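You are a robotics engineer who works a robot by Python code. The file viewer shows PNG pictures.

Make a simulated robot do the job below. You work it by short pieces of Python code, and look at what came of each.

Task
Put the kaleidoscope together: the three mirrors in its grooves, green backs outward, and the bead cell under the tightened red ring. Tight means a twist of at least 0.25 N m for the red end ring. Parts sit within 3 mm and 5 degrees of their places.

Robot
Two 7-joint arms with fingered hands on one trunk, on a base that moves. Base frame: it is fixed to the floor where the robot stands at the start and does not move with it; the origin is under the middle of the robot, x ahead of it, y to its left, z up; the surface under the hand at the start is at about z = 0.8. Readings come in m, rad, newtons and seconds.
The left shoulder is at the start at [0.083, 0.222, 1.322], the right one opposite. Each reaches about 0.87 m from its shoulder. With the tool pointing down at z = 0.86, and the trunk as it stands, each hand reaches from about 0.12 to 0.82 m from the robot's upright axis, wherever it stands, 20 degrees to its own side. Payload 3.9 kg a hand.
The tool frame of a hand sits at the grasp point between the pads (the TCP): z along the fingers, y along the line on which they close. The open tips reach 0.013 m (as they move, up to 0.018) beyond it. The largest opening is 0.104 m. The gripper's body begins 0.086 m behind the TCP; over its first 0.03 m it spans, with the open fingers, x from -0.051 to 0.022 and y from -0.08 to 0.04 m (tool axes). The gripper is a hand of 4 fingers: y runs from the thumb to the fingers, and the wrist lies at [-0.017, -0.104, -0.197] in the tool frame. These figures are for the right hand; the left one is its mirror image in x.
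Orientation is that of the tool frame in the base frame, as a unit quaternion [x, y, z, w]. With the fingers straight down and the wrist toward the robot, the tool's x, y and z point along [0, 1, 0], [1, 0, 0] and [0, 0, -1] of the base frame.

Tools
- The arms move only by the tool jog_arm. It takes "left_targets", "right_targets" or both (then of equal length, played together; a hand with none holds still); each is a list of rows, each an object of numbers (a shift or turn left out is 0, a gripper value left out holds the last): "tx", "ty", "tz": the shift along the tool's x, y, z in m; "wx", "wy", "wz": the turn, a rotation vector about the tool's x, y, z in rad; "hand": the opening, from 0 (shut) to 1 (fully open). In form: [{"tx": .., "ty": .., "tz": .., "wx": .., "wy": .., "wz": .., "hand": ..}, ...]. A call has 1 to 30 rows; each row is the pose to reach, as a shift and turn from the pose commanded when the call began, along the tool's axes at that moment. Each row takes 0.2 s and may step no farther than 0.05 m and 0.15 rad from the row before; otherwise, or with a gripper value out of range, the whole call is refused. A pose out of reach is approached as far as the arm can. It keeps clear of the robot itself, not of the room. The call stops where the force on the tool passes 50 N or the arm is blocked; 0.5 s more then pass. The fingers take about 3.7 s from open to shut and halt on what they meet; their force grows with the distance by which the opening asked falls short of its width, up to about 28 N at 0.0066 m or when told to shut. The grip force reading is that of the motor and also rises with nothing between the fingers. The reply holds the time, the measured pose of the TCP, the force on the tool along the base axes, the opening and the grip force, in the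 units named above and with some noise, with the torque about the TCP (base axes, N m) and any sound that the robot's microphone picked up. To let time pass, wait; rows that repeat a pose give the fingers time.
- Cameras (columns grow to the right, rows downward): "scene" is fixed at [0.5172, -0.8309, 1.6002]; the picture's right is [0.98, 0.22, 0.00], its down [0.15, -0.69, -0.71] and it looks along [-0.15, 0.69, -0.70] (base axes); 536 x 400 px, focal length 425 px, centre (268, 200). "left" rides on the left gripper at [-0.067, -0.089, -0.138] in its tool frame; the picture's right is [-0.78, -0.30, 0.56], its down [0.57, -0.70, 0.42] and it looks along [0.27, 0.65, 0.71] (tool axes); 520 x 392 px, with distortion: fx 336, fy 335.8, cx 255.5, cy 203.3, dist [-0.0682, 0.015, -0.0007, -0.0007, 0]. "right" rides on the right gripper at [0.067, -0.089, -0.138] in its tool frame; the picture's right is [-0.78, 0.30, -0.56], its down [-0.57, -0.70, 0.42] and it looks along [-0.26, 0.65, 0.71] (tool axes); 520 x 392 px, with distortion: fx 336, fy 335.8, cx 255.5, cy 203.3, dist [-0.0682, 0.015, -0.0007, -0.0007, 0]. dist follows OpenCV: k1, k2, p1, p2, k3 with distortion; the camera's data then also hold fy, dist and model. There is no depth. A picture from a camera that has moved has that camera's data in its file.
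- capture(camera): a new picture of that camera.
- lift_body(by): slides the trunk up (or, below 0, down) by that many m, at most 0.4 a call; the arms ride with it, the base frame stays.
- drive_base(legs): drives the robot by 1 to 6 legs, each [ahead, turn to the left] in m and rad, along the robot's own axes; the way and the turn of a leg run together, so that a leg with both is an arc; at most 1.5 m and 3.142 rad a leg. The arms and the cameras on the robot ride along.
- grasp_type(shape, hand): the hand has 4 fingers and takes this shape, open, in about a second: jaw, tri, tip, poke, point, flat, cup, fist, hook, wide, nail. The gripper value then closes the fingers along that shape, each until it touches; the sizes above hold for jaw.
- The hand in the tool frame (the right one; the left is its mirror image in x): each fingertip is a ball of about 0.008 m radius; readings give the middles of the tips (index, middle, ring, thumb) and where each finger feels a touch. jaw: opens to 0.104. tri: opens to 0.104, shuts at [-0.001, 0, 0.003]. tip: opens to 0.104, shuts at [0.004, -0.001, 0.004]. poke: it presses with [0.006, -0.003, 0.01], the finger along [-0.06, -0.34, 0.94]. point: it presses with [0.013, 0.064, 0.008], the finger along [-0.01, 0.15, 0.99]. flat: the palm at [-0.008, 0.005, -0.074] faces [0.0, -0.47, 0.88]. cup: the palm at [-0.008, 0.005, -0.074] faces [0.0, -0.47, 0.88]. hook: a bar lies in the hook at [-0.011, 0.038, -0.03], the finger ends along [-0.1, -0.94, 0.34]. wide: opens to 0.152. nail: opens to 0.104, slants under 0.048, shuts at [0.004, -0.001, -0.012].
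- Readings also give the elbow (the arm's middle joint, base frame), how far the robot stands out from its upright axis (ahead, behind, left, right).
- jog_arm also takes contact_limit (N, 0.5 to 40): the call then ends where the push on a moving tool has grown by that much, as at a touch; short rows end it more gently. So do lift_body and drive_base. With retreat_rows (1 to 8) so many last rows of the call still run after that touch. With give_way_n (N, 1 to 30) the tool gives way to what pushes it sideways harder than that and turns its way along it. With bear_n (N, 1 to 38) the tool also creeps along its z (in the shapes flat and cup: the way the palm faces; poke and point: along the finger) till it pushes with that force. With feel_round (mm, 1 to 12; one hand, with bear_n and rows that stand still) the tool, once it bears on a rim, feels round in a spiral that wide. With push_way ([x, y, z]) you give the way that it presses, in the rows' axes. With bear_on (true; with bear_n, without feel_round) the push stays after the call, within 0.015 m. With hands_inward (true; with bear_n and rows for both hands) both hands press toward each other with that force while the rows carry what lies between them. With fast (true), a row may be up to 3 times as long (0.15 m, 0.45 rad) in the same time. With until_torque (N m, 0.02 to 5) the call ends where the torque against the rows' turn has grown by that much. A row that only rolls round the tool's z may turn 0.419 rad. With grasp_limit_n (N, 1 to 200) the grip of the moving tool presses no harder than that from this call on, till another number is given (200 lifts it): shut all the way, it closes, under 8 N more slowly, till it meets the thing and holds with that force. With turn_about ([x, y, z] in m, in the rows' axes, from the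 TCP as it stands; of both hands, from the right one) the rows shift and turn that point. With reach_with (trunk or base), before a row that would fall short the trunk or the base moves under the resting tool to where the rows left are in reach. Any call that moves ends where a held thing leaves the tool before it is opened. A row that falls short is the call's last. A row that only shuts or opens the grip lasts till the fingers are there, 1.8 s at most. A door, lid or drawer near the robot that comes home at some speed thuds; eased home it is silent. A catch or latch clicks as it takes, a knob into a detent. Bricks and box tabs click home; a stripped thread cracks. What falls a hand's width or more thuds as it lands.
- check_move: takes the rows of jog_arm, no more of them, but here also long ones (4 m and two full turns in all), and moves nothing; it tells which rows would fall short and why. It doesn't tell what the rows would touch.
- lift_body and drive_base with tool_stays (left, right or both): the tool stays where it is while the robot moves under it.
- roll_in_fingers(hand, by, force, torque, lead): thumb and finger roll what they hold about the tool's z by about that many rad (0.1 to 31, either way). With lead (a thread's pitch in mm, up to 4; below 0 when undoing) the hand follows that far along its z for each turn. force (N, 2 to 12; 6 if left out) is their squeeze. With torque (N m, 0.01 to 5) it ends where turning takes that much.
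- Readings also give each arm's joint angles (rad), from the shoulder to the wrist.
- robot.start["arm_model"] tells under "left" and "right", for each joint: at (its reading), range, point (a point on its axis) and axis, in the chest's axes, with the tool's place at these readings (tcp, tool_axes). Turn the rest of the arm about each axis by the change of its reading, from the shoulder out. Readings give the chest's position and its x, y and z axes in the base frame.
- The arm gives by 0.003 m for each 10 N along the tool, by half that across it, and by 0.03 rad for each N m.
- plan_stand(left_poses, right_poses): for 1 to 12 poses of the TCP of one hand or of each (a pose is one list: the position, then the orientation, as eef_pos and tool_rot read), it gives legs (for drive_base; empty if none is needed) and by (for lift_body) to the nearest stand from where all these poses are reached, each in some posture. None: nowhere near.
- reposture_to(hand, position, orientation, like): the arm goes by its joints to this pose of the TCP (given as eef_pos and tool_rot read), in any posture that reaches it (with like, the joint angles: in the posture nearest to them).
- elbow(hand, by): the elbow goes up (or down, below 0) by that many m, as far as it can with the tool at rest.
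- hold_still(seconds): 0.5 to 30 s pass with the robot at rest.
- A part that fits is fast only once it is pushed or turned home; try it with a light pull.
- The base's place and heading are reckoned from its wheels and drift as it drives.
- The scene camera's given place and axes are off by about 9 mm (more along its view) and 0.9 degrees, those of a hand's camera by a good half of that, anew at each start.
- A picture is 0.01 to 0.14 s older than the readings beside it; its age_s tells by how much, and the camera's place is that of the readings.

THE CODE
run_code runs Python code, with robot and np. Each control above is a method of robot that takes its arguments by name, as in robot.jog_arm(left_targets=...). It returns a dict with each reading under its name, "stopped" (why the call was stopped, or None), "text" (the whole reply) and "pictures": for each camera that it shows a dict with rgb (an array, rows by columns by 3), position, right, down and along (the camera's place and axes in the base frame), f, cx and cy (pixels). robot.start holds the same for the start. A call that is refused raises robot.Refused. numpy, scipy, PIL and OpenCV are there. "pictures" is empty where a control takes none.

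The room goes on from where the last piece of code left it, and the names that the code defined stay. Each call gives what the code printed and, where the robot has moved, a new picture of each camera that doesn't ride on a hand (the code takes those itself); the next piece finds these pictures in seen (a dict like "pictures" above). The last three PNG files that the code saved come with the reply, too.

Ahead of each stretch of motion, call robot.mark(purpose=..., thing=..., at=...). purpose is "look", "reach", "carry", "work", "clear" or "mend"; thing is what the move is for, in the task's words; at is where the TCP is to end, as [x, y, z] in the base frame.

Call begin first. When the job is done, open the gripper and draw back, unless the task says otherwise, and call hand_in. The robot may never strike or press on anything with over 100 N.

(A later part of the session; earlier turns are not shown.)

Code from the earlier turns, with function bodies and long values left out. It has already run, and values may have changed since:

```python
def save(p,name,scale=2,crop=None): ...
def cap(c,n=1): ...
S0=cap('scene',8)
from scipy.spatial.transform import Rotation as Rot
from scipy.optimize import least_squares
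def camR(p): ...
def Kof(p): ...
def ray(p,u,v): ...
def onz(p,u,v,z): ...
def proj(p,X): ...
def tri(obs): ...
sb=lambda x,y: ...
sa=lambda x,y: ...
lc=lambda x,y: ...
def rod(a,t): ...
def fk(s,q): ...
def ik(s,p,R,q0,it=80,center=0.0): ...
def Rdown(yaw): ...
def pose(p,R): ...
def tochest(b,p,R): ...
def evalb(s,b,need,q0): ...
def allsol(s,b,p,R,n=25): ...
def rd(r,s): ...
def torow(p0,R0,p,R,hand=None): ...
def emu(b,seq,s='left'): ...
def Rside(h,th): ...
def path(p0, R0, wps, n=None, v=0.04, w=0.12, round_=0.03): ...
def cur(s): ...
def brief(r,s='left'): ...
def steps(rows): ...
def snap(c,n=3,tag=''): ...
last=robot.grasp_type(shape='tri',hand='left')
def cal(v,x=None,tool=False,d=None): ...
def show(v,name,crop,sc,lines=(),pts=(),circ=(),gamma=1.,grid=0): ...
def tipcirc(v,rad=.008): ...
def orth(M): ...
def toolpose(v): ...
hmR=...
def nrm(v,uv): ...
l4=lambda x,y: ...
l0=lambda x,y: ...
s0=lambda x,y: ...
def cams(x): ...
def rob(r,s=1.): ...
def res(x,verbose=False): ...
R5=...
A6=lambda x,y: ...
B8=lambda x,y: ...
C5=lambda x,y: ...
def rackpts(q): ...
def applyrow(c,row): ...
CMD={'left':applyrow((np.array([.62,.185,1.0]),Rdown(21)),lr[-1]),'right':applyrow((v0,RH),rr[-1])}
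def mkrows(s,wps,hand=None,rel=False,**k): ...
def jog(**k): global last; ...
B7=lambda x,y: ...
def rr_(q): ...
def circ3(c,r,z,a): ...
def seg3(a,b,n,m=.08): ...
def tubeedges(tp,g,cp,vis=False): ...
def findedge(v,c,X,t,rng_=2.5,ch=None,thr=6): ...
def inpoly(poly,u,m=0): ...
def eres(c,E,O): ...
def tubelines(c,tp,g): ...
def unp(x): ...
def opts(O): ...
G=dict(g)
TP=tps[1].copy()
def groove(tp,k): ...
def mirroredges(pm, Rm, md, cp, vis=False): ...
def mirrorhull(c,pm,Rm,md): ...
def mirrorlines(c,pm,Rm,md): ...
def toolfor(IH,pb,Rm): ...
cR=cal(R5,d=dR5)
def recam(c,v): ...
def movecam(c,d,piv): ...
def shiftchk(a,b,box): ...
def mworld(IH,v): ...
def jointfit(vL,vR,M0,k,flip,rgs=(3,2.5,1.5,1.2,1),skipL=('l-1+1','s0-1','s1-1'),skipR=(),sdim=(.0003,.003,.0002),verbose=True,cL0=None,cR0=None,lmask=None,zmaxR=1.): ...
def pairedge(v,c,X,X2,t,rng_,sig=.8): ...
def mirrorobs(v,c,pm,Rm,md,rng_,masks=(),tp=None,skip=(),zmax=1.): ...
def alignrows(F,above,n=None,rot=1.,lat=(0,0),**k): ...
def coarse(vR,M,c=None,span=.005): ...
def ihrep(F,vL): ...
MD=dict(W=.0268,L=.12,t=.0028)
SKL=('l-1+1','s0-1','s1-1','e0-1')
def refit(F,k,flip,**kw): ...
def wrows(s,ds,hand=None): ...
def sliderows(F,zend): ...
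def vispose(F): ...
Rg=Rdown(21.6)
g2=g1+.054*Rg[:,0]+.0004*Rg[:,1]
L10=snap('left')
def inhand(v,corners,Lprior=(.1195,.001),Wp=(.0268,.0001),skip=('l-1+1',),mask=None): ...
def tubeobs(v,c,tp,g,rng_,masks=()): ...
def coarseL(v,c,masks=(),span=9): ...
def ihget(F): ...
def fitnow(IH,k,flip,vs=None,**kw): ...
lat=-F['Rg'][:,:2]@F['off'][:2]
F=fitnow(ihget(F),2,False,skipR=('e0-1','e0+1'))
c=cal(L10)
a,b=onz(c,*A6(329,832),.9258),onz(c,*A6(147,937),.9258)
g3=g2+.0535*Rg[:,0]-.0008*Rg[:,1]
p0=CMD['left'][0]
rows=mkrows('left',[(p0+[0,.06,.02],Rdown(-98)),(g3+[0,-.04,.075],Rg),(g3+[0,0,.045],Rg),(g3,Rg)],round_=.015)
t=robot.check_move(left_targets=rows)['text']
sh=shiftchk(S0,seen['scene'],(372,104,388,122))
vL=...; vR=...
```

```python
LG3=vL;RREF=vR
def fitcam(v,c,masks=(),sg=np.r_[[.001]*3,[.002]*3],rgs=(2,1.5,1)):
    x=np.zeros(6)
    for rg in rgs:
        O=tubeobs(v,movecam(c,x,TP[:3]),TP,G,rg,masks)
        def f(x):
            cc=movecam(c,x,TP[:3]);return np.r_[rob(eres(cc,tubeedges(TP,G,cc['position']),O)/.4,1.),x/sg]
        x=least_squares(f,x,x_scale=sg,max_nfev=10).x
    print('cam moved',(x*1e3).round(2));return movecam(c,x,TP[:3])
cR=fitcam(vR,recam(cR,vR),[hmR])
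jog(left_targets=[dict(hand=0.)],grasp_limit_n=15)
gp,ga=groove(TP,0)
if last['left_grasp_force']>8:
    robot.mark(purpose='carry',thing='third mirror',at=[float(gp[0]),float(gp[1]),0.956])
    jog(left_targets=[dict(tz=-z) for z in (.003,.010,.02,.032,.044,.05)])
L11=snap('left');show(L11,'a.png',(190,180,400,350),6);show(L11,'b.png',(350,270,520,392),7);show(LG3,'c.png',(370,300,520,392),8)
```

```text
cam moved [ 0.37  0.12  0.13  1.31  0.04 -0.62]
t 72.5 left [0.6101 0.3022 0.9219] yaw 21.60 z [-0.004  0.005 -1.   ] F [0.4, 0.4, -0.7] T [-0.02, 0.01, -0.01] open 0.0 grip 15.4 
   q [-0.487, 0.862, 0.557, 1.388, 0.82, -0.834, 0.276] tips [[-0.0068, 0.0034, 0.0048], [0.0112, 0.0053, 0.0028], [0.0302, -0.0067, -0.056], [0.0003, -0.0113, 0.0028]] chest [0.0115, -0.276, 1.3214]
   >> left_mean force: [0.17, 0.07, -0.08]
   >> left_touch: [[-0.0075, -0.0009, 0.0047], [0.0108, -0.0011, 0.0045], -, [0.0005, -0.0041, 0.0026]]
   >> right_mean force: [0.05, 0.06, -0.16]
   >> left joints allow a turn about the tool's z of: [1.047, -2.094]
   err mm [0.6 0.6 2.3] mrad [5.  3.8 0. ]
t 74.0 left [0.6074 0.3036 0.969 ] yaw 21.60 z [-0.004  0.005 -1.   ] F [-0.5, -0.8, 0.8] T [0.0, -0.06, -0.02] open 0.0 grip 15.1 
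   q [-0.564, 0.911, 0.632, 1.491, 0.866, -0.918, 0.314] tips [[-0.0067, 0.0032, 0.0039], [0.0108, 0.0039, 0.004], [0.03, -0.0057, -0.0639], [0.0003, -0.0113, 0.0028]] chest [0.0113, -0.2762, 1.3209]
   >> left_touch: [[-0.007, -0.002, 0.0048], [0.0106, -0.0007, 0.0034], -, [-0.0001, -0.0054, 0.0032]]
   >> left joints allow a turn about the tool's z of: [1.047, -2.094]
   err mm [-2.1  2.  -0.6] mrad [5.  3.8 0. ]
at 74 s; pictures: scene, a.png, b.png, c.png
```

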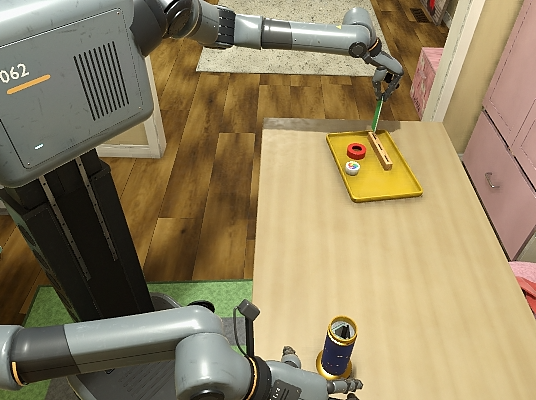

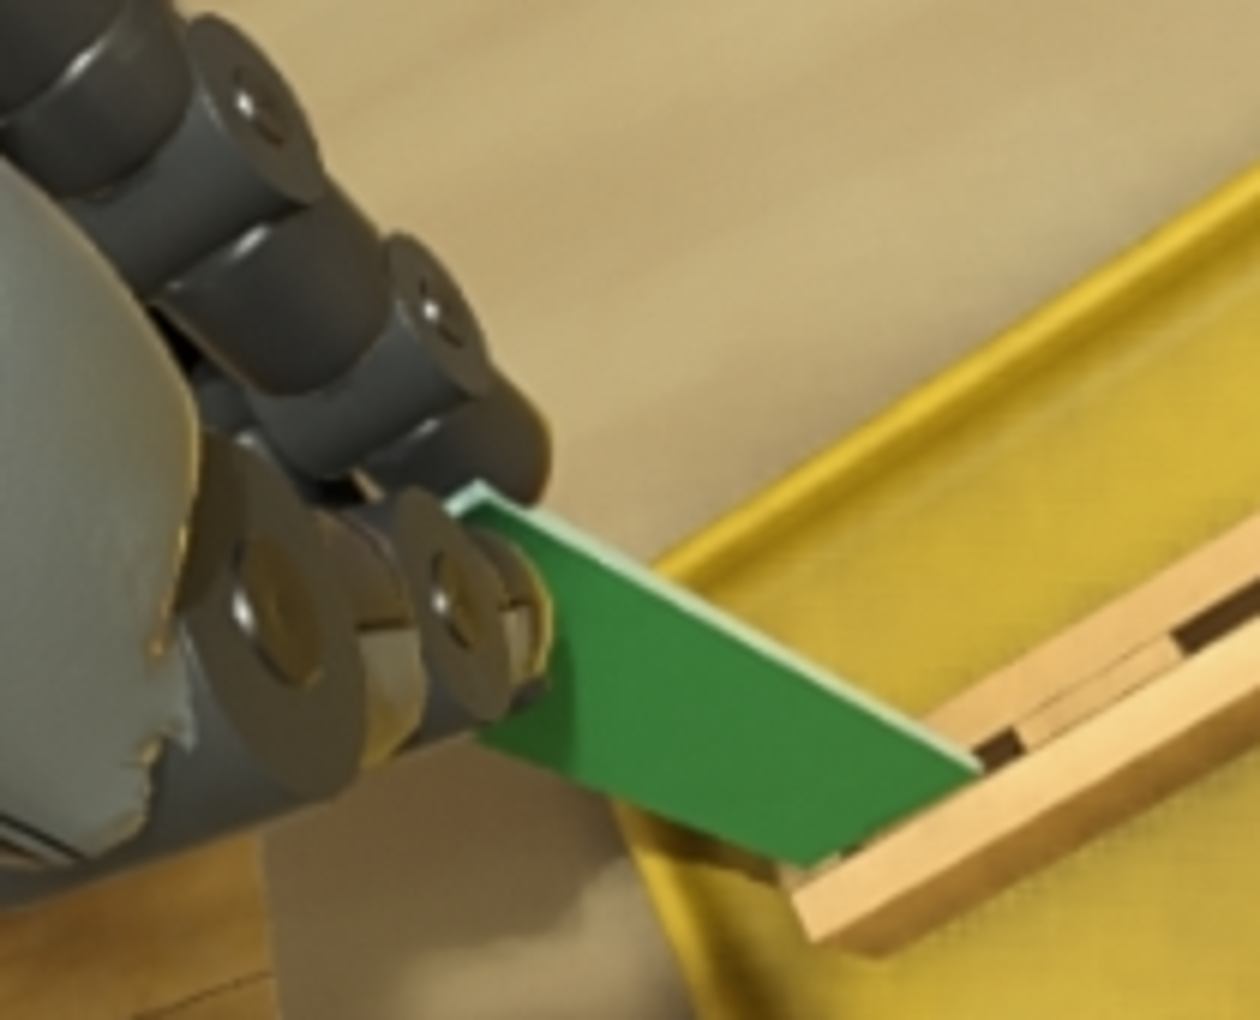

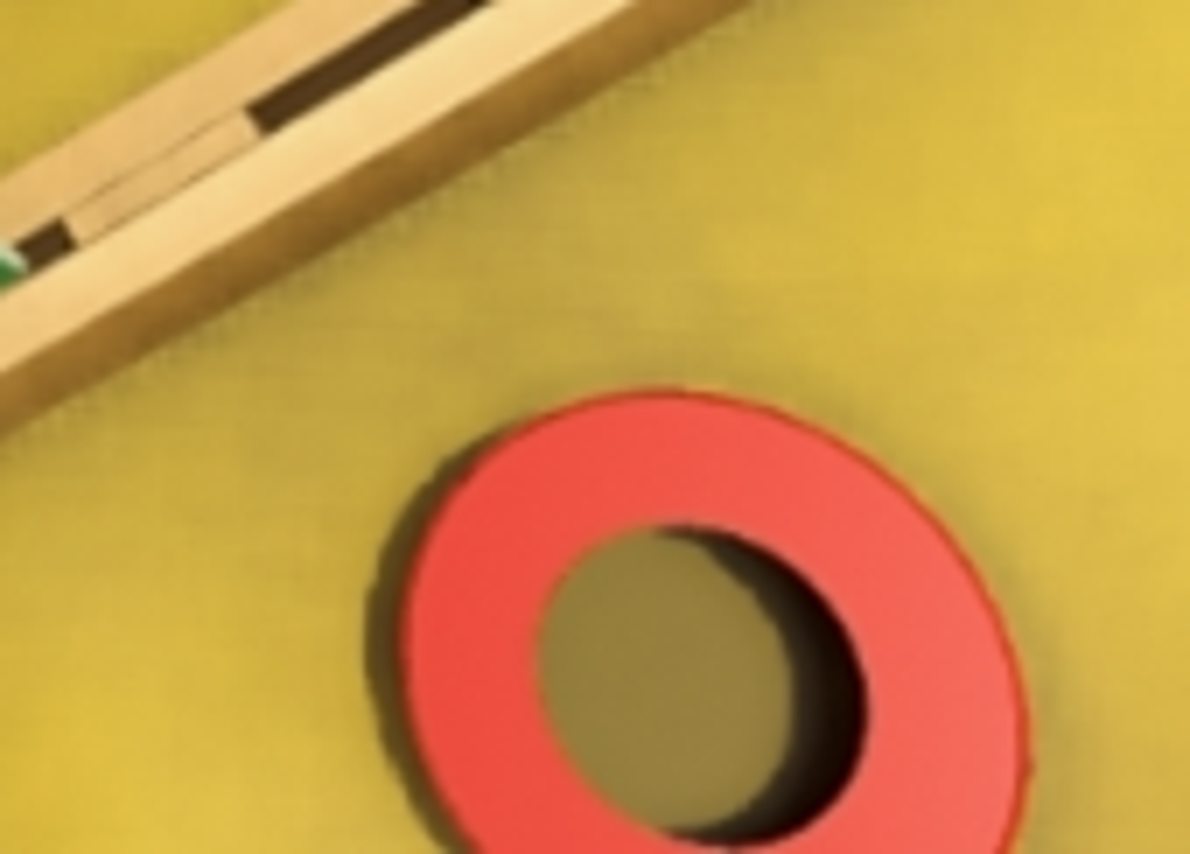

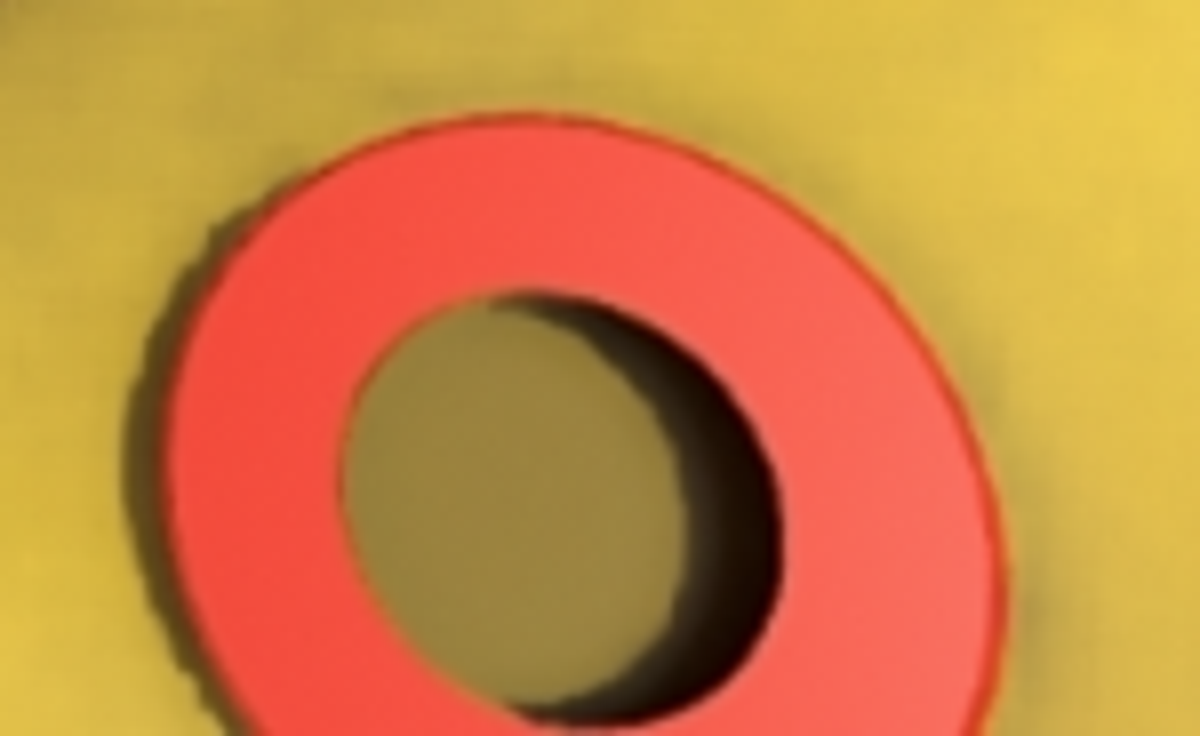

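```python
IH=inhand(L11,{(-1,-1,0):A6(982,772),(1,-1,0):A6(812,871),(-1,-1,1):A6(488,500)},Lprior=(.1175,.001))
IH=(IH[0]+[-.001,-.002,0],Rot.from_rotvec(np.radians([1.3,-.6,0])).as_matrix()@IH[1],MD)
pT,RT=toolfor(IH,gp+[0,0,.03],Rdown(ga-180))
p0=CMD['left'][0]
wps=[(p0+[0,-.05,.05],Rdown(10)),((p0+pT)/2+[0,-.05,.04],Rdown(-70)),(pT+[0,.10,.012],Rdown(-135)),(pT,RT)]
rows=mkrows('left',wps,round_=.04,w=.13)
print(pT,len(rows),steps(rows),robot.check_move(left_targets=rows)['text'])
for tilt,dy in((0,0),(4,0),(4,-6)):
    R2_=rod([0,0,1],np.radians(dy))@RT@rod([1,0,0],-np.radians(tilt))
    print(tilt,dy,robot.check_move(left_targets=rows[::2]+rows[-1:]+[torow(*CMD['left'],pT+[0,0,-z],R2_) for z in(.03,.06,.09,.12)])['text'].split('\nleft fingertips')[0])
```

```text
bottom [  2.9056  -5.3364 116.3467] top [ 3.6876 -3.4148 -1.3856] rot deg [ 0.9296 -0.3937  1.6249]
[ 0.5829 -0.4223  1.0726] 27 (np.float64(0.03504224192426629), np.float64(0.12983773816984762)) left hand would fall short: row 26, 27 (row 26: joint 3, 5, 7 at its end (1 is at the shoulder); short by 0.004 m and 1.344 rad; another posture of the arm reaches the last pose; with reach_with the robot looks for a place from which the rows are in reach)
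left fingertips at the last pose, as now bent (base frame): [[0.578, -0.416, 1.068], [0.581, -0.434, 1.069], [0.597, -0.449, 1.137], [0.593, -0.42, 1.069]]
0 0 left hand would fall short: row 14, 15, 16, 17, 18, 19 (row 14: joint 3, 5, 7 at its end (1 is at the shoulder); short by 0.007 m and 1.309 rad; another posture of the arm reaches the last pose; with reach_with the robot looks for a place from which the rows are in reach)
4 0 left hand would fall short: row 14, 15, 16, 17, 18, 19 (row 14: joint 3, 5, 7 at its end (1 is at the shoulder); short by 0.007 m and 1.309 rad; another posture of the arm reaches the last pose; with reach_with the robot looks for a place from which the rows are in reach)
4 -6 left hand would fall short: row 14, 15, 16, 17, 18, 19 (row 14: joint 3, 5, 7 at its end (1 is at the shoulder); short by 0.007 m and 1.309 rad; another posture of the arm reaches the last pose; with reach_with the robot looks for a place from which the rows are in reach)
at 74 s; pictures: scene, c.png
```

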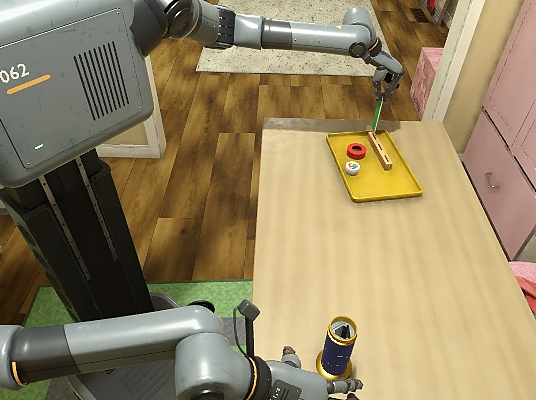

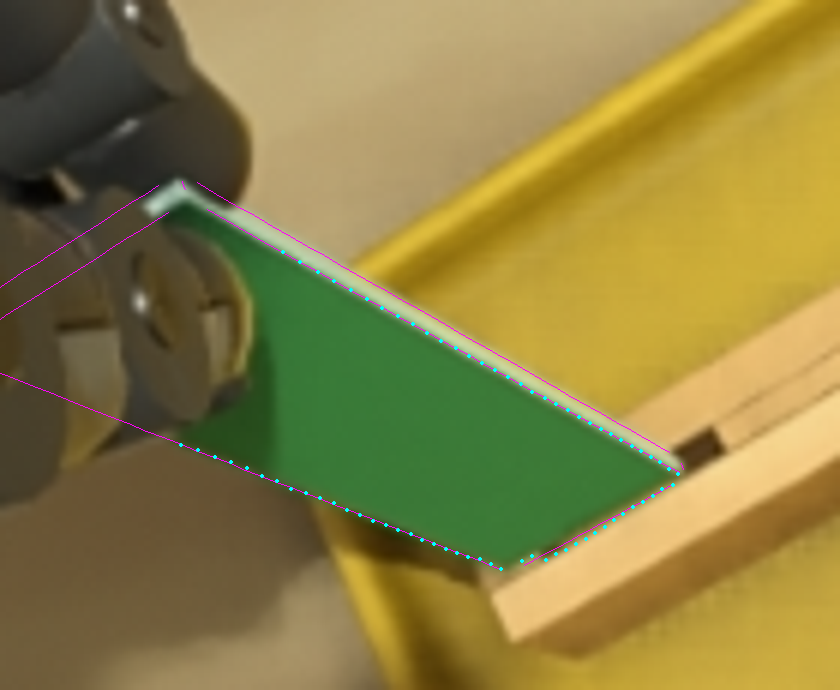

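```python
B=(0.0114,-.2762,np.degrees(-.469),1.321)
for z in (0,.12):
    for m,q in allsol('left',B,pT-[0,0,z],RT)[:3]:print(z,round(m,2),q.round(2))
cands={'a':[(p0+[0,-.05,.05],12),(pT+[0,.15,.012],-80),(pT+[0,.04,.005],-125),(pT,RT)],
'b':[(p0+[0,-.05,.05],15),(pT+[0,.2,.012],-50),(pT+[-.01,.03,.005],-108),(pT,RT)],
'c':[(p0+[0,-.05,.05],12),(pT+[0,.25,.012],-70),(pT+[0,.08,.005],-125),(pT,RT)]}
RW={}
for k,w in cands.items():
    rows=mkrows('left',w,round_=.04,w=.14,v=.046);RW[k]=rows
    print(k,len(rows),steps(rows),robot.check_move(left_targets=rows[-30:])['text'].split('\nleft fingertips')[0])
    for tilt,dy in((0,0),(3,0),(3,-5)):
        R2_=rod([0,0,1],np.radians(dy))@RT@rod([1,0,0],-np.radians(tilt))
        print('  ',tilt,dy,robot.check_move(left_targets=rows[::2]+rows[-1:]+[torow(*CMD['left'],pT+[0,0,-z],R2_) for z in(.03,.06,.09,.12)])['text'].split('\nleft fingertips')[0])
```

```text
0 0.36 [ 1.38  0.76 -1.54  0.87 -0.79  1.65  1.01]
0 0.28 [ 1.24  0.75 -1.03  1.21  2.07 -1.73 -1.7 ]
0 0.08 [ 1.87 -0.2   2.37  1.23  1.43  1.92  0.12]
0.12 0.42 [ 1.2   0.57 -1.5   0.61 -0.89  1.59  0.85]
0.12 0.37 [ 1.09  0.58 -1.04  1.01  1.9  -1.64 -1.87]
0.12 0.16 [ 1.52 -0.24  2.16  1.02  1.68  1.84  0.16]
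a 26 (np.float64(0.04470787853160892), np.float64(0.13608664457849579)) left hand would fall short: row 25, 26 (row 25: joint 3, 5, 7 at its end (1 is at the shoulder); short by 0.002 m and 1.361 rad; another posture of the arm reaches the last pose; with reach_with the robot looks for a place from which the rows are in reach)
   0 0 left hand would fall short: row 13, 14, 15, 16, 17, 18 (row 13: joint 3, 5, 7 at its end (1 is at the shoulder); short by 0.004 m and 1.379 rad; another posture of the arm reaches the last pose; with reach_with the robot looks for a place from which the rows are in reach)
   3 0 left hand would fall short: row 13, 14, 15, 16, 17, 18 (row 13: joint 3, 5, 7 at its end (1 is at the shoulder); short by 0.004 m and 1.379 rad; another posture of the arm reaches the last pose; with reach_with the robot looks for a place from which the rows are in reach)
   3 -5 left hand would fall short: row 13, 14, 15, 16, 17, 18 (row 13: joint 3, 5, 7 at its end (1 is at the shoulder); short by 0.004 m and 1.379 rad; another posture of the arm reaches the last pose; with reach_with the robot looks for a place from which the rows are in reach)
b 28 (np.float64(0.04595719729639978), np.float64(0.13988790710000765)) left hand would fall short: row 27, 28 (row 27: joint 3, 5, 7 at its end (1 is at the shoulder); short by 0.001 m and 1.379 rad; another posture of the arm reaches the last pose; with reach_with the robot looks for a place from which the rows are in reach)
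   0 0 left hand would fall short: row 14, 15, 16, 17, 18, 19 (row 14: joint 3, 5, 7 at its end (1 is at the shoulder); short by 0.002 m and 1.379 rad; another posture of the arm reaches the last pose; with reach_with the robot looks for a place from which the rows are in reach)
   3 0 left hand would fall short: row 14, 15, 16, 17, 18, 19 (row 14: joint 3, 5, 7 at its end (1 is at the shoulder); short by 0.002 m and 1.379 rad; another posture of the arm reaches the last pose; with reach_with the robot looks for a place from which the rows are in reach)
   3 -5 left hand would fall short: row 14, 15, 16, 17, 18, 19 (row 14: joint 3, 5, 7 at its end (1 is at the shoulder); short by 0.002 m and 1.379 rad; another posture of the arm reaches the last pose; with reach_with the robot looks for a place from which the rows are in reach)
c 26 (np.float64(0.040811391360198686), np.float64(0.13596782690563294)) left hand would fall short: row 25, 26 (row 25: joint 3, 5, 7 at its end (1 is at the shoulder); short by 0.003 m and 1.361 rad; another posture of the arm reaches the last pose; with reach_with the robot looks for a place from which the rows are in reach)
   0 0 left hand would fall short: row 13, 14, 15, 16, 17, 18 (row 13: joint 3, 5, 7 at its end (1 is at the shoulder); short by 0.007 m and 1.361 rad; another posture of the arm reaches the last pose; with reach_with the robot looks for a place from which the rows are in reach)
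   3 0 left hand would fall short: row 13, 14, 15, 16, 17, 18 (row 13: joint 3, 5, 7 at its end (1 is at the shoulder); short by 0.007 m and 1.361 rad; another posture of the arm reaches the last pose; with reach_with the robot looks for a place from which the rows are in reach)
   3 -5 left hand would fall short: row 13, 14, 15, 16, 17, 18 (row 13: joint 3, 5, 7 at its end (1 is at the shoulder); short by 0.007 m and 1.361 rad; another posture of the arm reaches the last pose; with reach_with the robot looks for a place from which the rows are in reach)
at 74 s; pictures: scene
```

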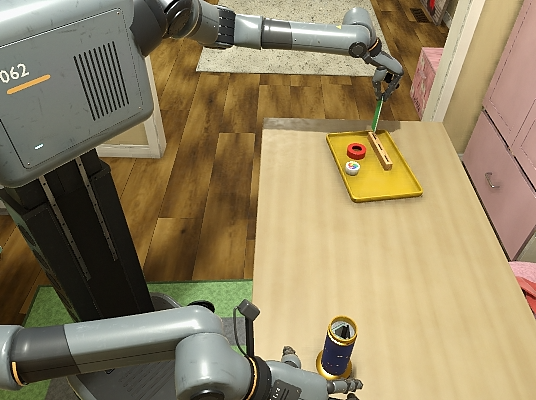

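```python
def unwrap(rows):
    prev=np.zeros(3);out=[]
    for r in rows:
        w=np.array([r['wx'],r['wy'],r['wz']]);n=np.linalg.norm(w)
        if n>1e-6:
            alt=w*(1-2*np.pi/n)
            if np.linalg.norm(alt-prev)<np.linalg.norm(w-prev):w=alt
        prev=w;out.append(dict(r,wx=float(w[0]),wy=float(w[1]),wz=float(w[2])))
    return out
def mkrows(s,wps,hand=None,rel=False,**k):
    p0,R0=cur(s) if rel else CMD[s];return unwrap([torow(p0,R0,p,R,hand) for p,R in path(p0,R0,wps,**k)])
cands['o']=wps
for k,w in cands.items():
    rows=mkrows('left',w,round_=.04,w=.135,v=.042);RW[k]=rows
    print(k,len(rows),steps(rows),robot.check_move(left_targets=rows[-30:])['text'].split('\nleft fingertips')[0])
    for tilt,dy in((0,0),(3,0),(3,-5)):
        R2_=rod([0,0,1],np.radians(dy))@RT@rod([1,0,0],-np.radians(tilt))
        print('  ',tilt,dy,robot.check_move(left_targets=unwrap(rows[::2]+rows[-1:]+[torow(*CMD['left'],pT+[0,0,-z],R2_) for z in(.03,.06,.09,.12)]))['text'].split('\nleft fingertips')[0])
```

```text
a 27 (np.float64(0.04191919167241437), np.float64(0.13476548021371654)) every row is in reach
   0 0 every row is in reach
   3 0 every row is in reach
   3 -5 every row is in reach
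b 30 (np.float64(0.04147922592961645), np.float64(0.13335174003481096)) every row is in reach
   0 0 every row is in reach
   3 0 every row is in reach
   3 -5 every row is in reach
c 27 (np.float64(0.039347389929894096), np.float64(0.13109807175488988)) every row is in reach
   0 0 every row is in reach
   3 0 every row is in reach
   3 -5 every row is in reach
o 27 (np.float64(0.03519066892232738), np.float64(0.12973731554837645)) every row is in reach
   0 0 every row is in reach
   3 0 every row is in reach
   3 -5 every row is in reach
at 74 s; pictures: scene
```

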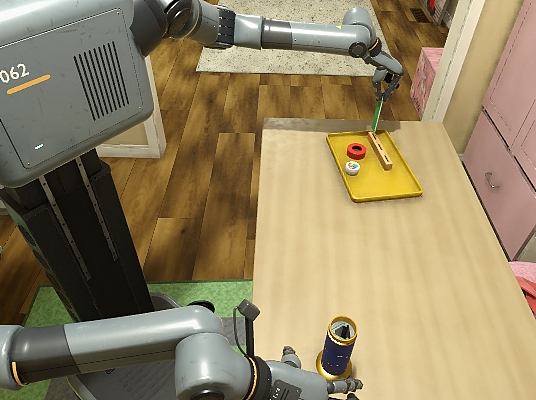

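```python
sh=shiftchk(RREF,snap('right'),(140,280,220,360));print(sh)
if np.abs(sh[1]).max()<1:
    jog(left_targets=RW['o'])
    F=fitnow(IH,0,True);save(F['v'],'l.png',1.5)
```

```text
(0.99, array([-0.19,  0.03], dtype=float32))
t 79.9 left [ 0.5822 -0.4228  1.0728] yaw -165.63 z [-0.033 -0.02  -0.999] F [0.5, 0.3, -0.3] T [0.05, -0.01, 0.02] open 0.0 grip 14.6 
   q [1.096, 0.658, -0.775, 1.215, 1.857, -1.85, -1.641] tips [[-0.0067, 0.0032, 0.0039], [0.0117, 0.0048, 0.0035], [0.0301, -0.004, -0.0637], [0.0005, -0.0096, 0.0035]] chest [0.0122, -0.2758, 1.3223]
   >> left_touch: [[-0.0069, -0.0018, 0.0037], [0.0112, -0.0002, 0.0026], -, [0.0002, -0.0049, 0.0036]]
   >> left joints allow a turn about the tool's z of: [1.571, -4.363]
   err mm [-0.7 -0.5  0.2] mrad [ 6.4 -0.4  0.6]
coarseL [42.6 -1.  -1.5]
coarse [30.8885  0.0022 -0.015 ]
bottom off groove (along, across, down) mm [  2.04  -3.09 -28.89] turn deg [-0.23  0.68 -0.5 ] {'W': np.float64(26.68), 'L': np.float64(120.0), 't': np.float64(2.75)}
 sd [0.09 0.09 0.1  4.33 2.17 6.55 0.07 1.   0.1 ] 
 camL [ 0.2 -0.3 -0.3  2.6  2.8 -4.4] camR [-0.1 -0.4 -0.1  0.3 -0.1  0.9]
  {'l-1-1': (28, -0.02, 0.34), 'l+1-1': (25, 0.01, 0.11), 'e0-1': (16, 0.02, 0.27)}
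    {'rimo': (9, -0.2), 'rimi': (20, 0.03), 'ins': (8, 0.41), 'col': (17, 0.02), 'bb': (16, -0.0), 'fl': (24, -0.11), 'sil-1': (20, 0.0), 'sil1': (19, -0.09), 'w0': (14, -0.07), 'we0-1': (3, 0.12), 'wl0-1': (3, 0.23)}
  {'l-1+1': (22, -0.1, 0.12), 'l+1+1': (24, 0.11, 0.32), 'e0+1': (16, -0.01, 0.16)}
    {'rimo': (27, -0.09), 'rimi': (19, -0.01), 'ins': (24, 0.31), 'col': (20, -0.01), 'bb': (16, -0.04), 'fl': (15, 0.01), 'sil-1': (20, 0.01), 'sil1': (20, 0.01), 'w0': (20, -0.1), 'we0-1': (3, 0.21), 'wl0-1': (3, -0.2), 'we01': (3, -0.28), 'wl01': (3, 0.0)}
 in hand [  3.62  -7.84 115.77] [2.   0.21 0.93]
at 80 s; pictures: scene, a.png, b.png, l.png
```

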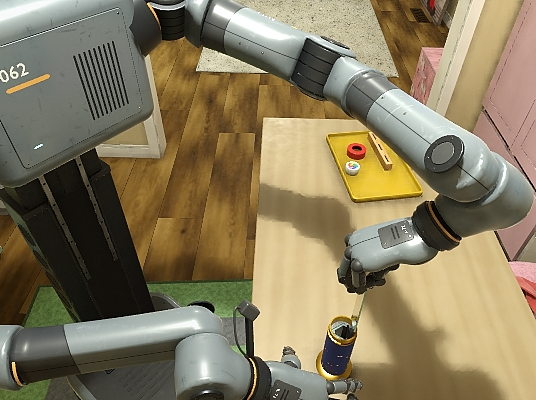

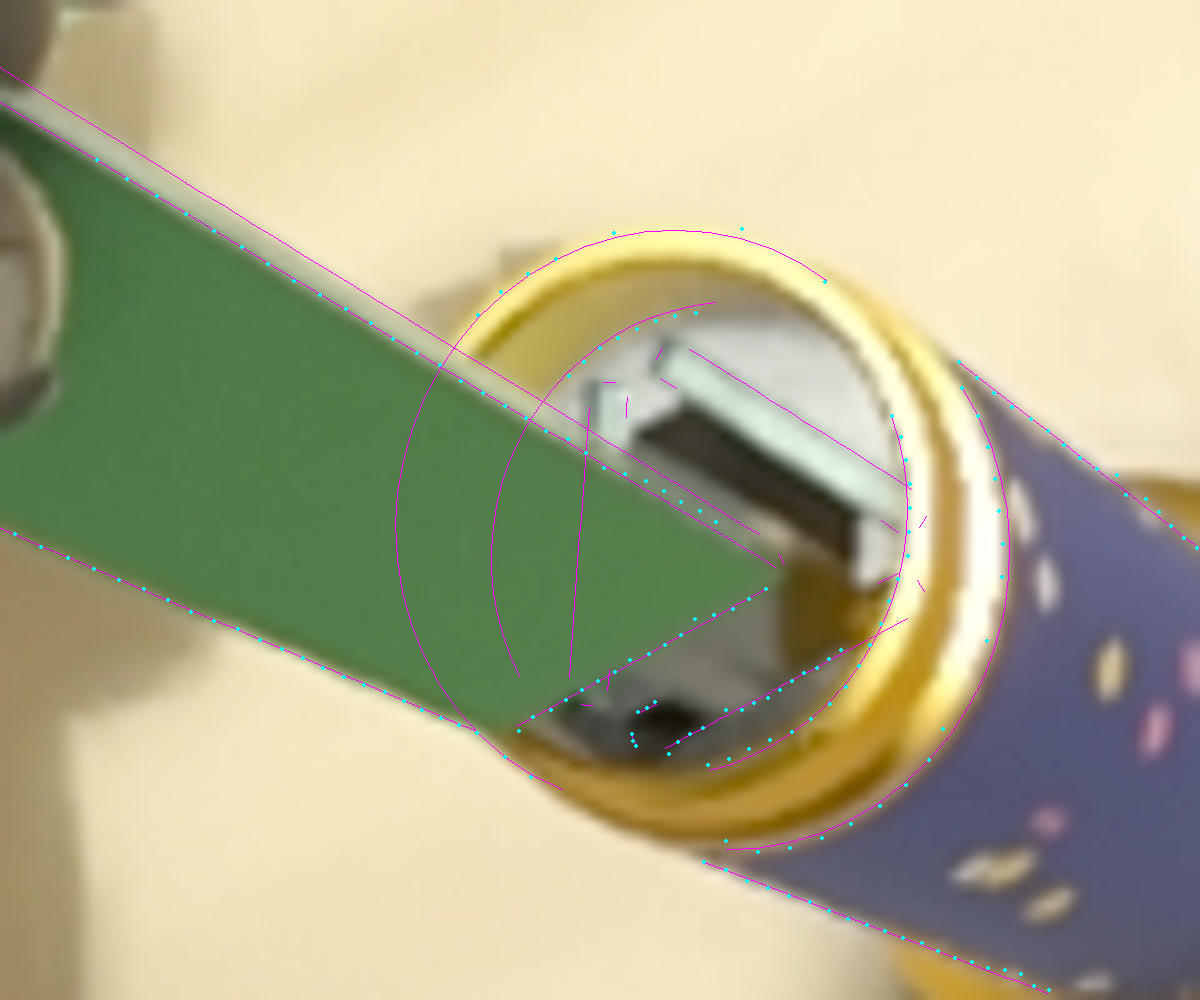

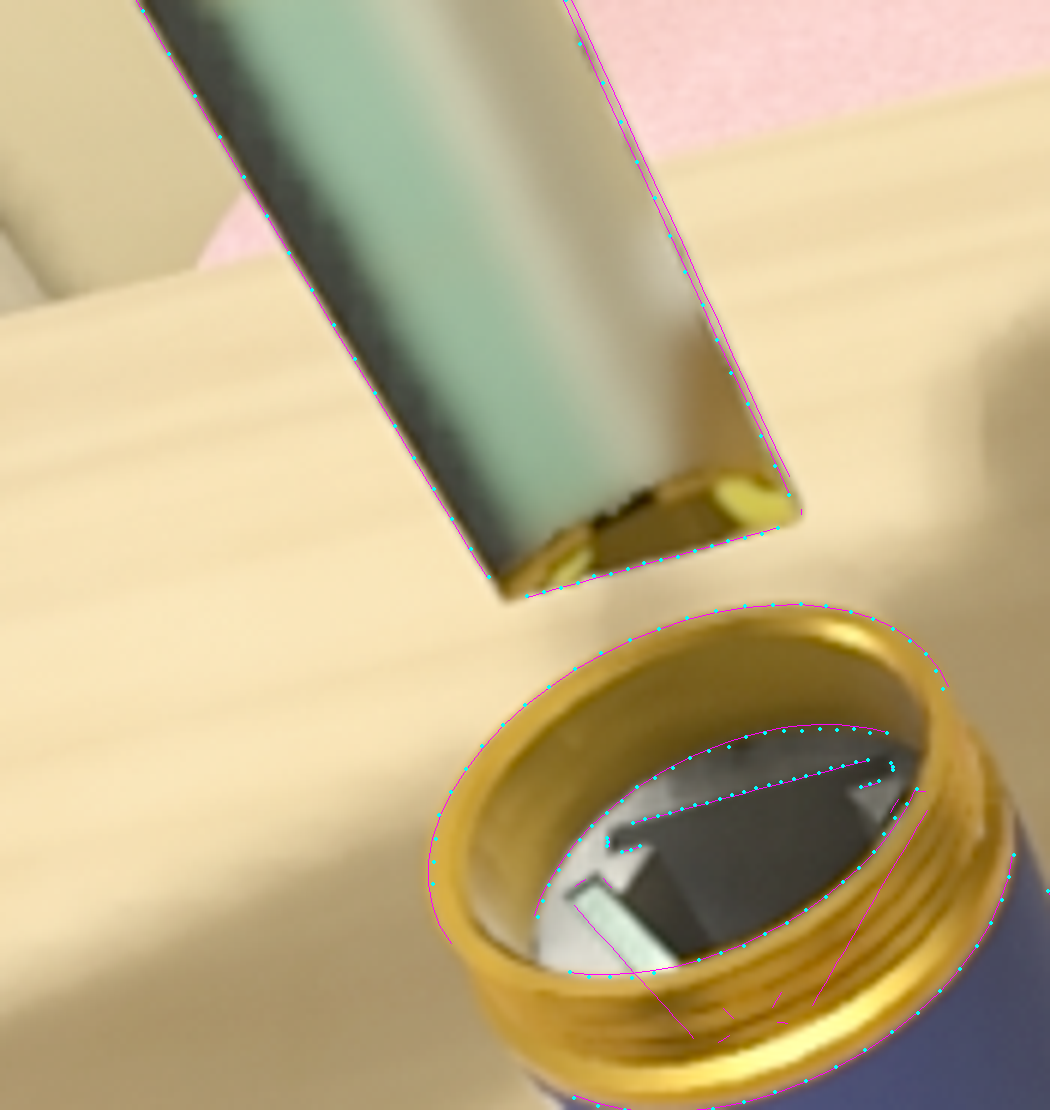

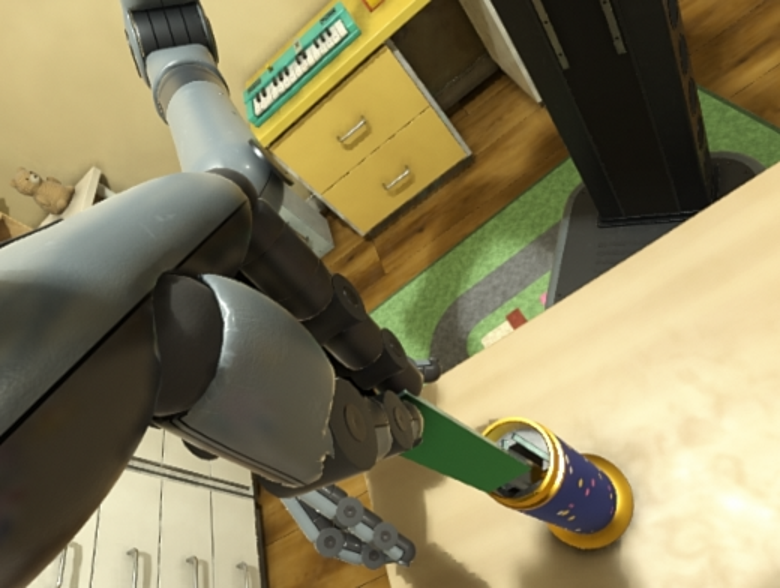

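```python
lat=-F['Rg'][:,:2]@F['off'][:2];h=-F['off'][2]-.0035
jog(left_targets=wrows('left',[lat*a+[0,0,-h*b] for a,b in((.6,.12),(1,.35),(1,.62),(1,.86),(1,1))]))
F=fitnow(ihget(F),0,True,skipL=SKL)
```

```text
t 81.2 left [ 0.5783 -0.4232  1.0468] yaw -165.63 z [-0.035 -0.019 -0.999] F [1.1, -0.5, 0.4] T [-0.03, 0.01, 0.0] open 0.0 grip 14.7 
   q [1.058, 0.648, -0.787, 1.22, 1.829, -1.817, -1.662] tips [[-0.0067, 0.0032, 0.0039], [0.011, 0.0035, 0.0038], [0.0301, -0.004, -0.0637], [0.0002, -0.0091, 0.002]] chest [0.0123, -0.2759, 1.3223]
   >> left_touch: [[-0.0073, -0.0019, 0.0038], [0.0116, -0.001, 0.0029], -, [-0.0004, -0.005, 0.002]]
   >> left joints allow a turn about the tool's z of: [1.571, -4.189]
   err mm [-1.1 -2.1 -0.4] mrad [7.6 1.2 0.5]
coarseL [42.3 -1.5 -2. ]
coarse [32.6118 -0.0005  0.005 ]
bottom off groove (along, across, down) mm [ 0.45  0.3  -3.65] turn deg [ 0.17  0.61 -0.42] {'W': np.float64(26.73), 'L': np.float64(120.0), 't': np.float64(2.78)}
 sd [0.24 0.19 0.28 4.34 1.98 6.93 0.08 1.   0.1 ] 
 camL [ 0.   0.   0.5  0.8 -0.3 -0.2] camR [-0.1 -0.3  0.1  0.4 -1.1 -0. ]
  {'l-1-1': (31, -0.02, 0.14), 'l+1-1': (24, -0.03, 0.13)}
    {'rimo': (18, -0.09), 'rimi': (17, 0.12), 'ins': (5, 0.32), 'col': (16, -0.08), 'bb': (16, 0.04), 'fl': (24, -0.1), 'sil-1': (20, 0.1), 'sil1': (20, -0.07), 'w0': (12, -0.09)}
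  {'l-1+1': (29, -0.08, 0.17), 'l+1+1': (31, -0.01, 0.3), 'e0+1': (16, -0.0, 0.13), 's0+1': (3, -0.11, 0.21)}
    {'rimo': (18, 0.05), 'rimi': (20, 0.0), 'ins': (6, 0.29), 'col': (20, -0.0), 'bb': (16, -0.05), 'fl': (16, -0.01), 'sil-1': (20, -0.01), 'sil1': (20, 0.0), 'we0-1': (3, 0.1), 'wl0-1': (3, -0.1), 'we01': (2, -0.51), 'wl01': (3, -0.1)}
 in hand [  3.3   -8.28 115.65] [2.32 0.08 1.25]
at 81 s; pictures: scene, a.png, b.png
```

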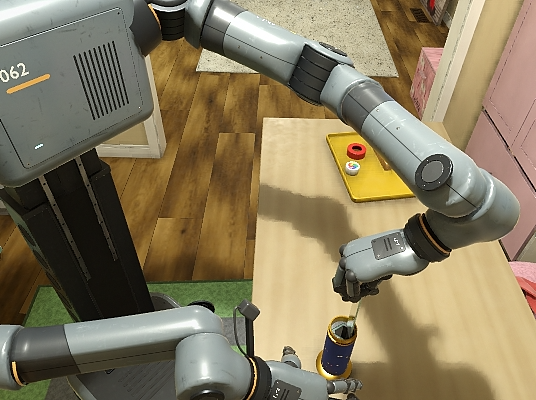

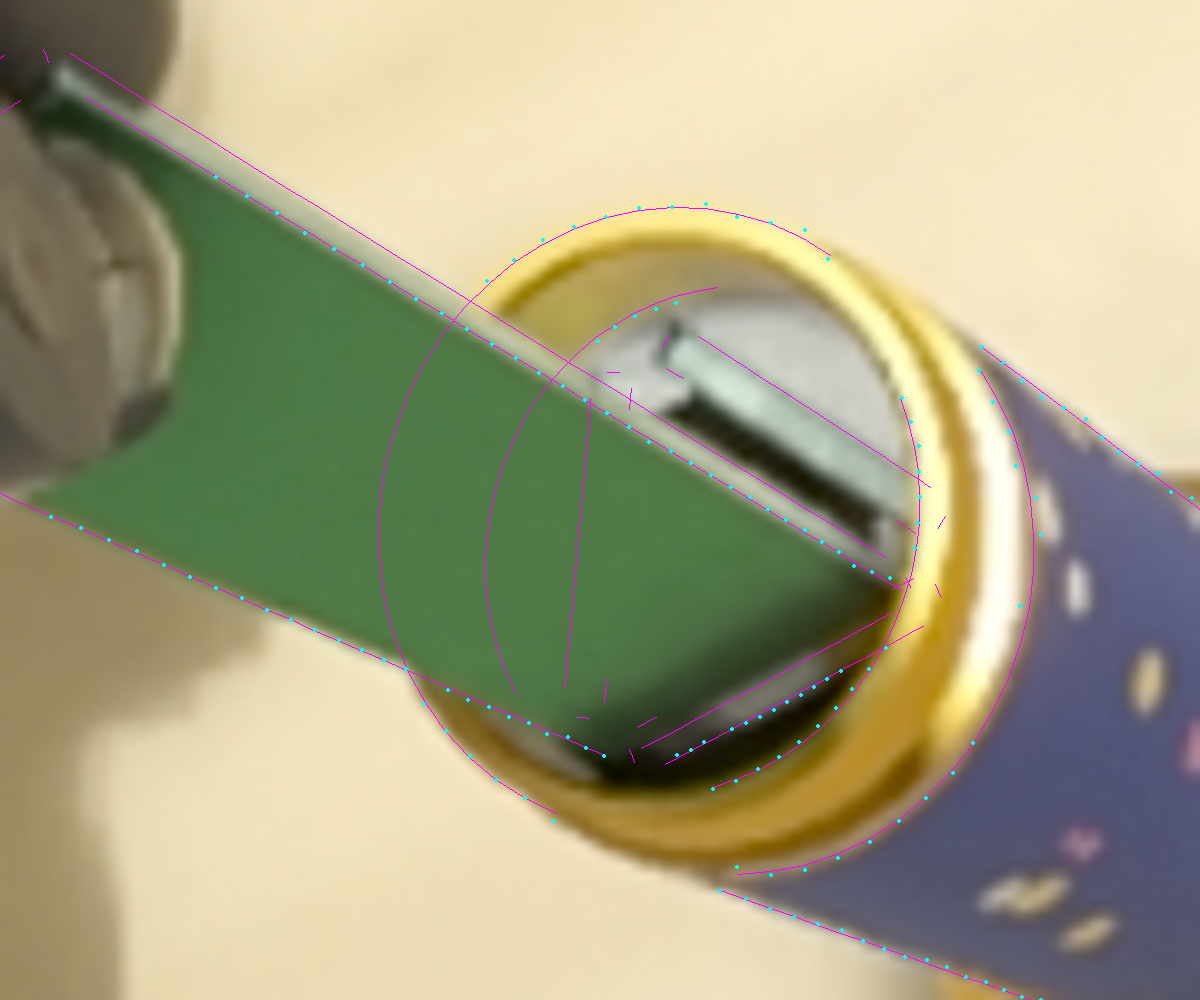

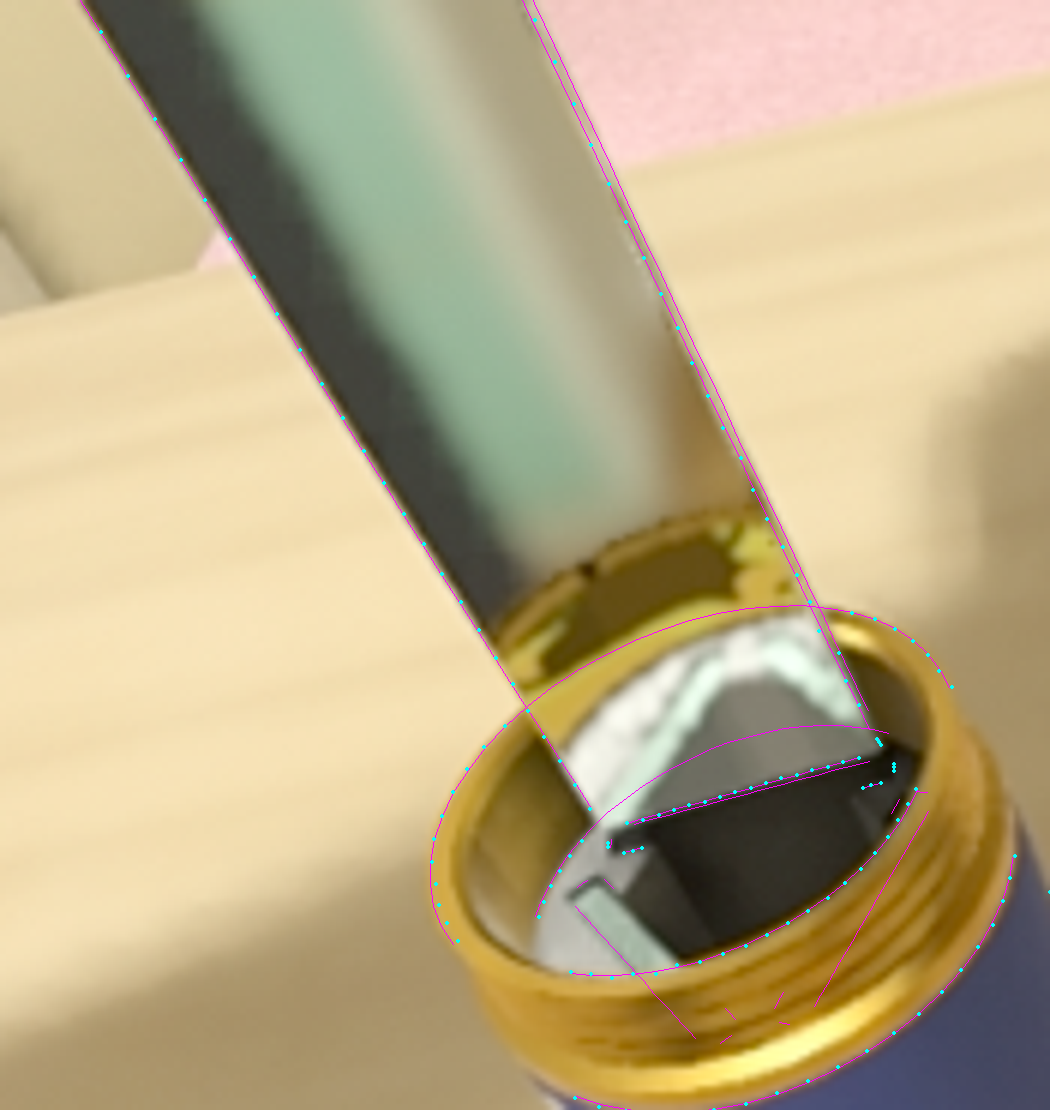

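```python
Fb=jointfit(F['v'],F['vR'],F['M'],0,True,rgs=(1,.8),cL0=F['cs'][0],sdim=(.0001,.001,.0001),verbose=False)
off=(F['off']+Fb['off'])/2
if np.abs(F['off']-Fb['off'])[:2].max()<.0006:
    lat=-F['Rg'][:,:2]@off[:2]
    jog(left_targets=wrows('left',[lat+[0,0,-z] for z in (.0015,.0035,.0055,.008,.012)]),contact_limit=2.0)
    F=fitnow(ihget(F),0,True,skipL=SKL,verbose=False)
```

```text
bottom off groove (along, across, down) mm [ 0.56  0.52 -3.85] turn deg [ 0.11  0.6  -0.69] {'W': np.float64(26.67), 'L': np.float64(120.0), 't': np.float64(2.77)}
t 82.6 left [ 0.5808 -0.4214  1.0349] yaw -165.63 z [-0.035 -0.019 -0.999] F [0.1, -0.6, 0.0] T [0.03, 0.02, -0.01] open 0.0 grip 14.9 
   q [1.049, 0.635, -0.796, 1.196, 1.813, -1.806, -1.684] tips [[-0.0067, 0.0032, 0.0039], [0.011, 0.0035, 0.0038], [0.0301, -0.004, -0.0637], [0.0002, -0.0091, 0.002]] chest [0.0123, -0.2758, 1.3223]
   >> left_touch: [[-0.0069, -0.0019, 0.0031], [0.011, -0.001, 0.003], -, [-0.0004, -0.0057, 0.003]]
   >> left joints allow a turn about the tool's z of: [1.571, -4.189]
   err mm [ 1.1 -0.8 -0.3] mrad [7.6 1.2 0.5]
coarseL [41.5  0.  -1. ]
coarse [32.4794 -0.0002  0.005 ]
bottom off groove (along, across, down) mm [-0.33 -0.75  7.01] turn deg [-0.1   0.46 -0.08] {'W': np.float64(26.76), 'L': np.float64(120.05), 't': np.float64(2.78)}
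 in hand [  3.08  -7.64 114.43] [ 2.04 -0.05  1.5 ]
at 83 s; pictures: scene, a.png, b.png
```

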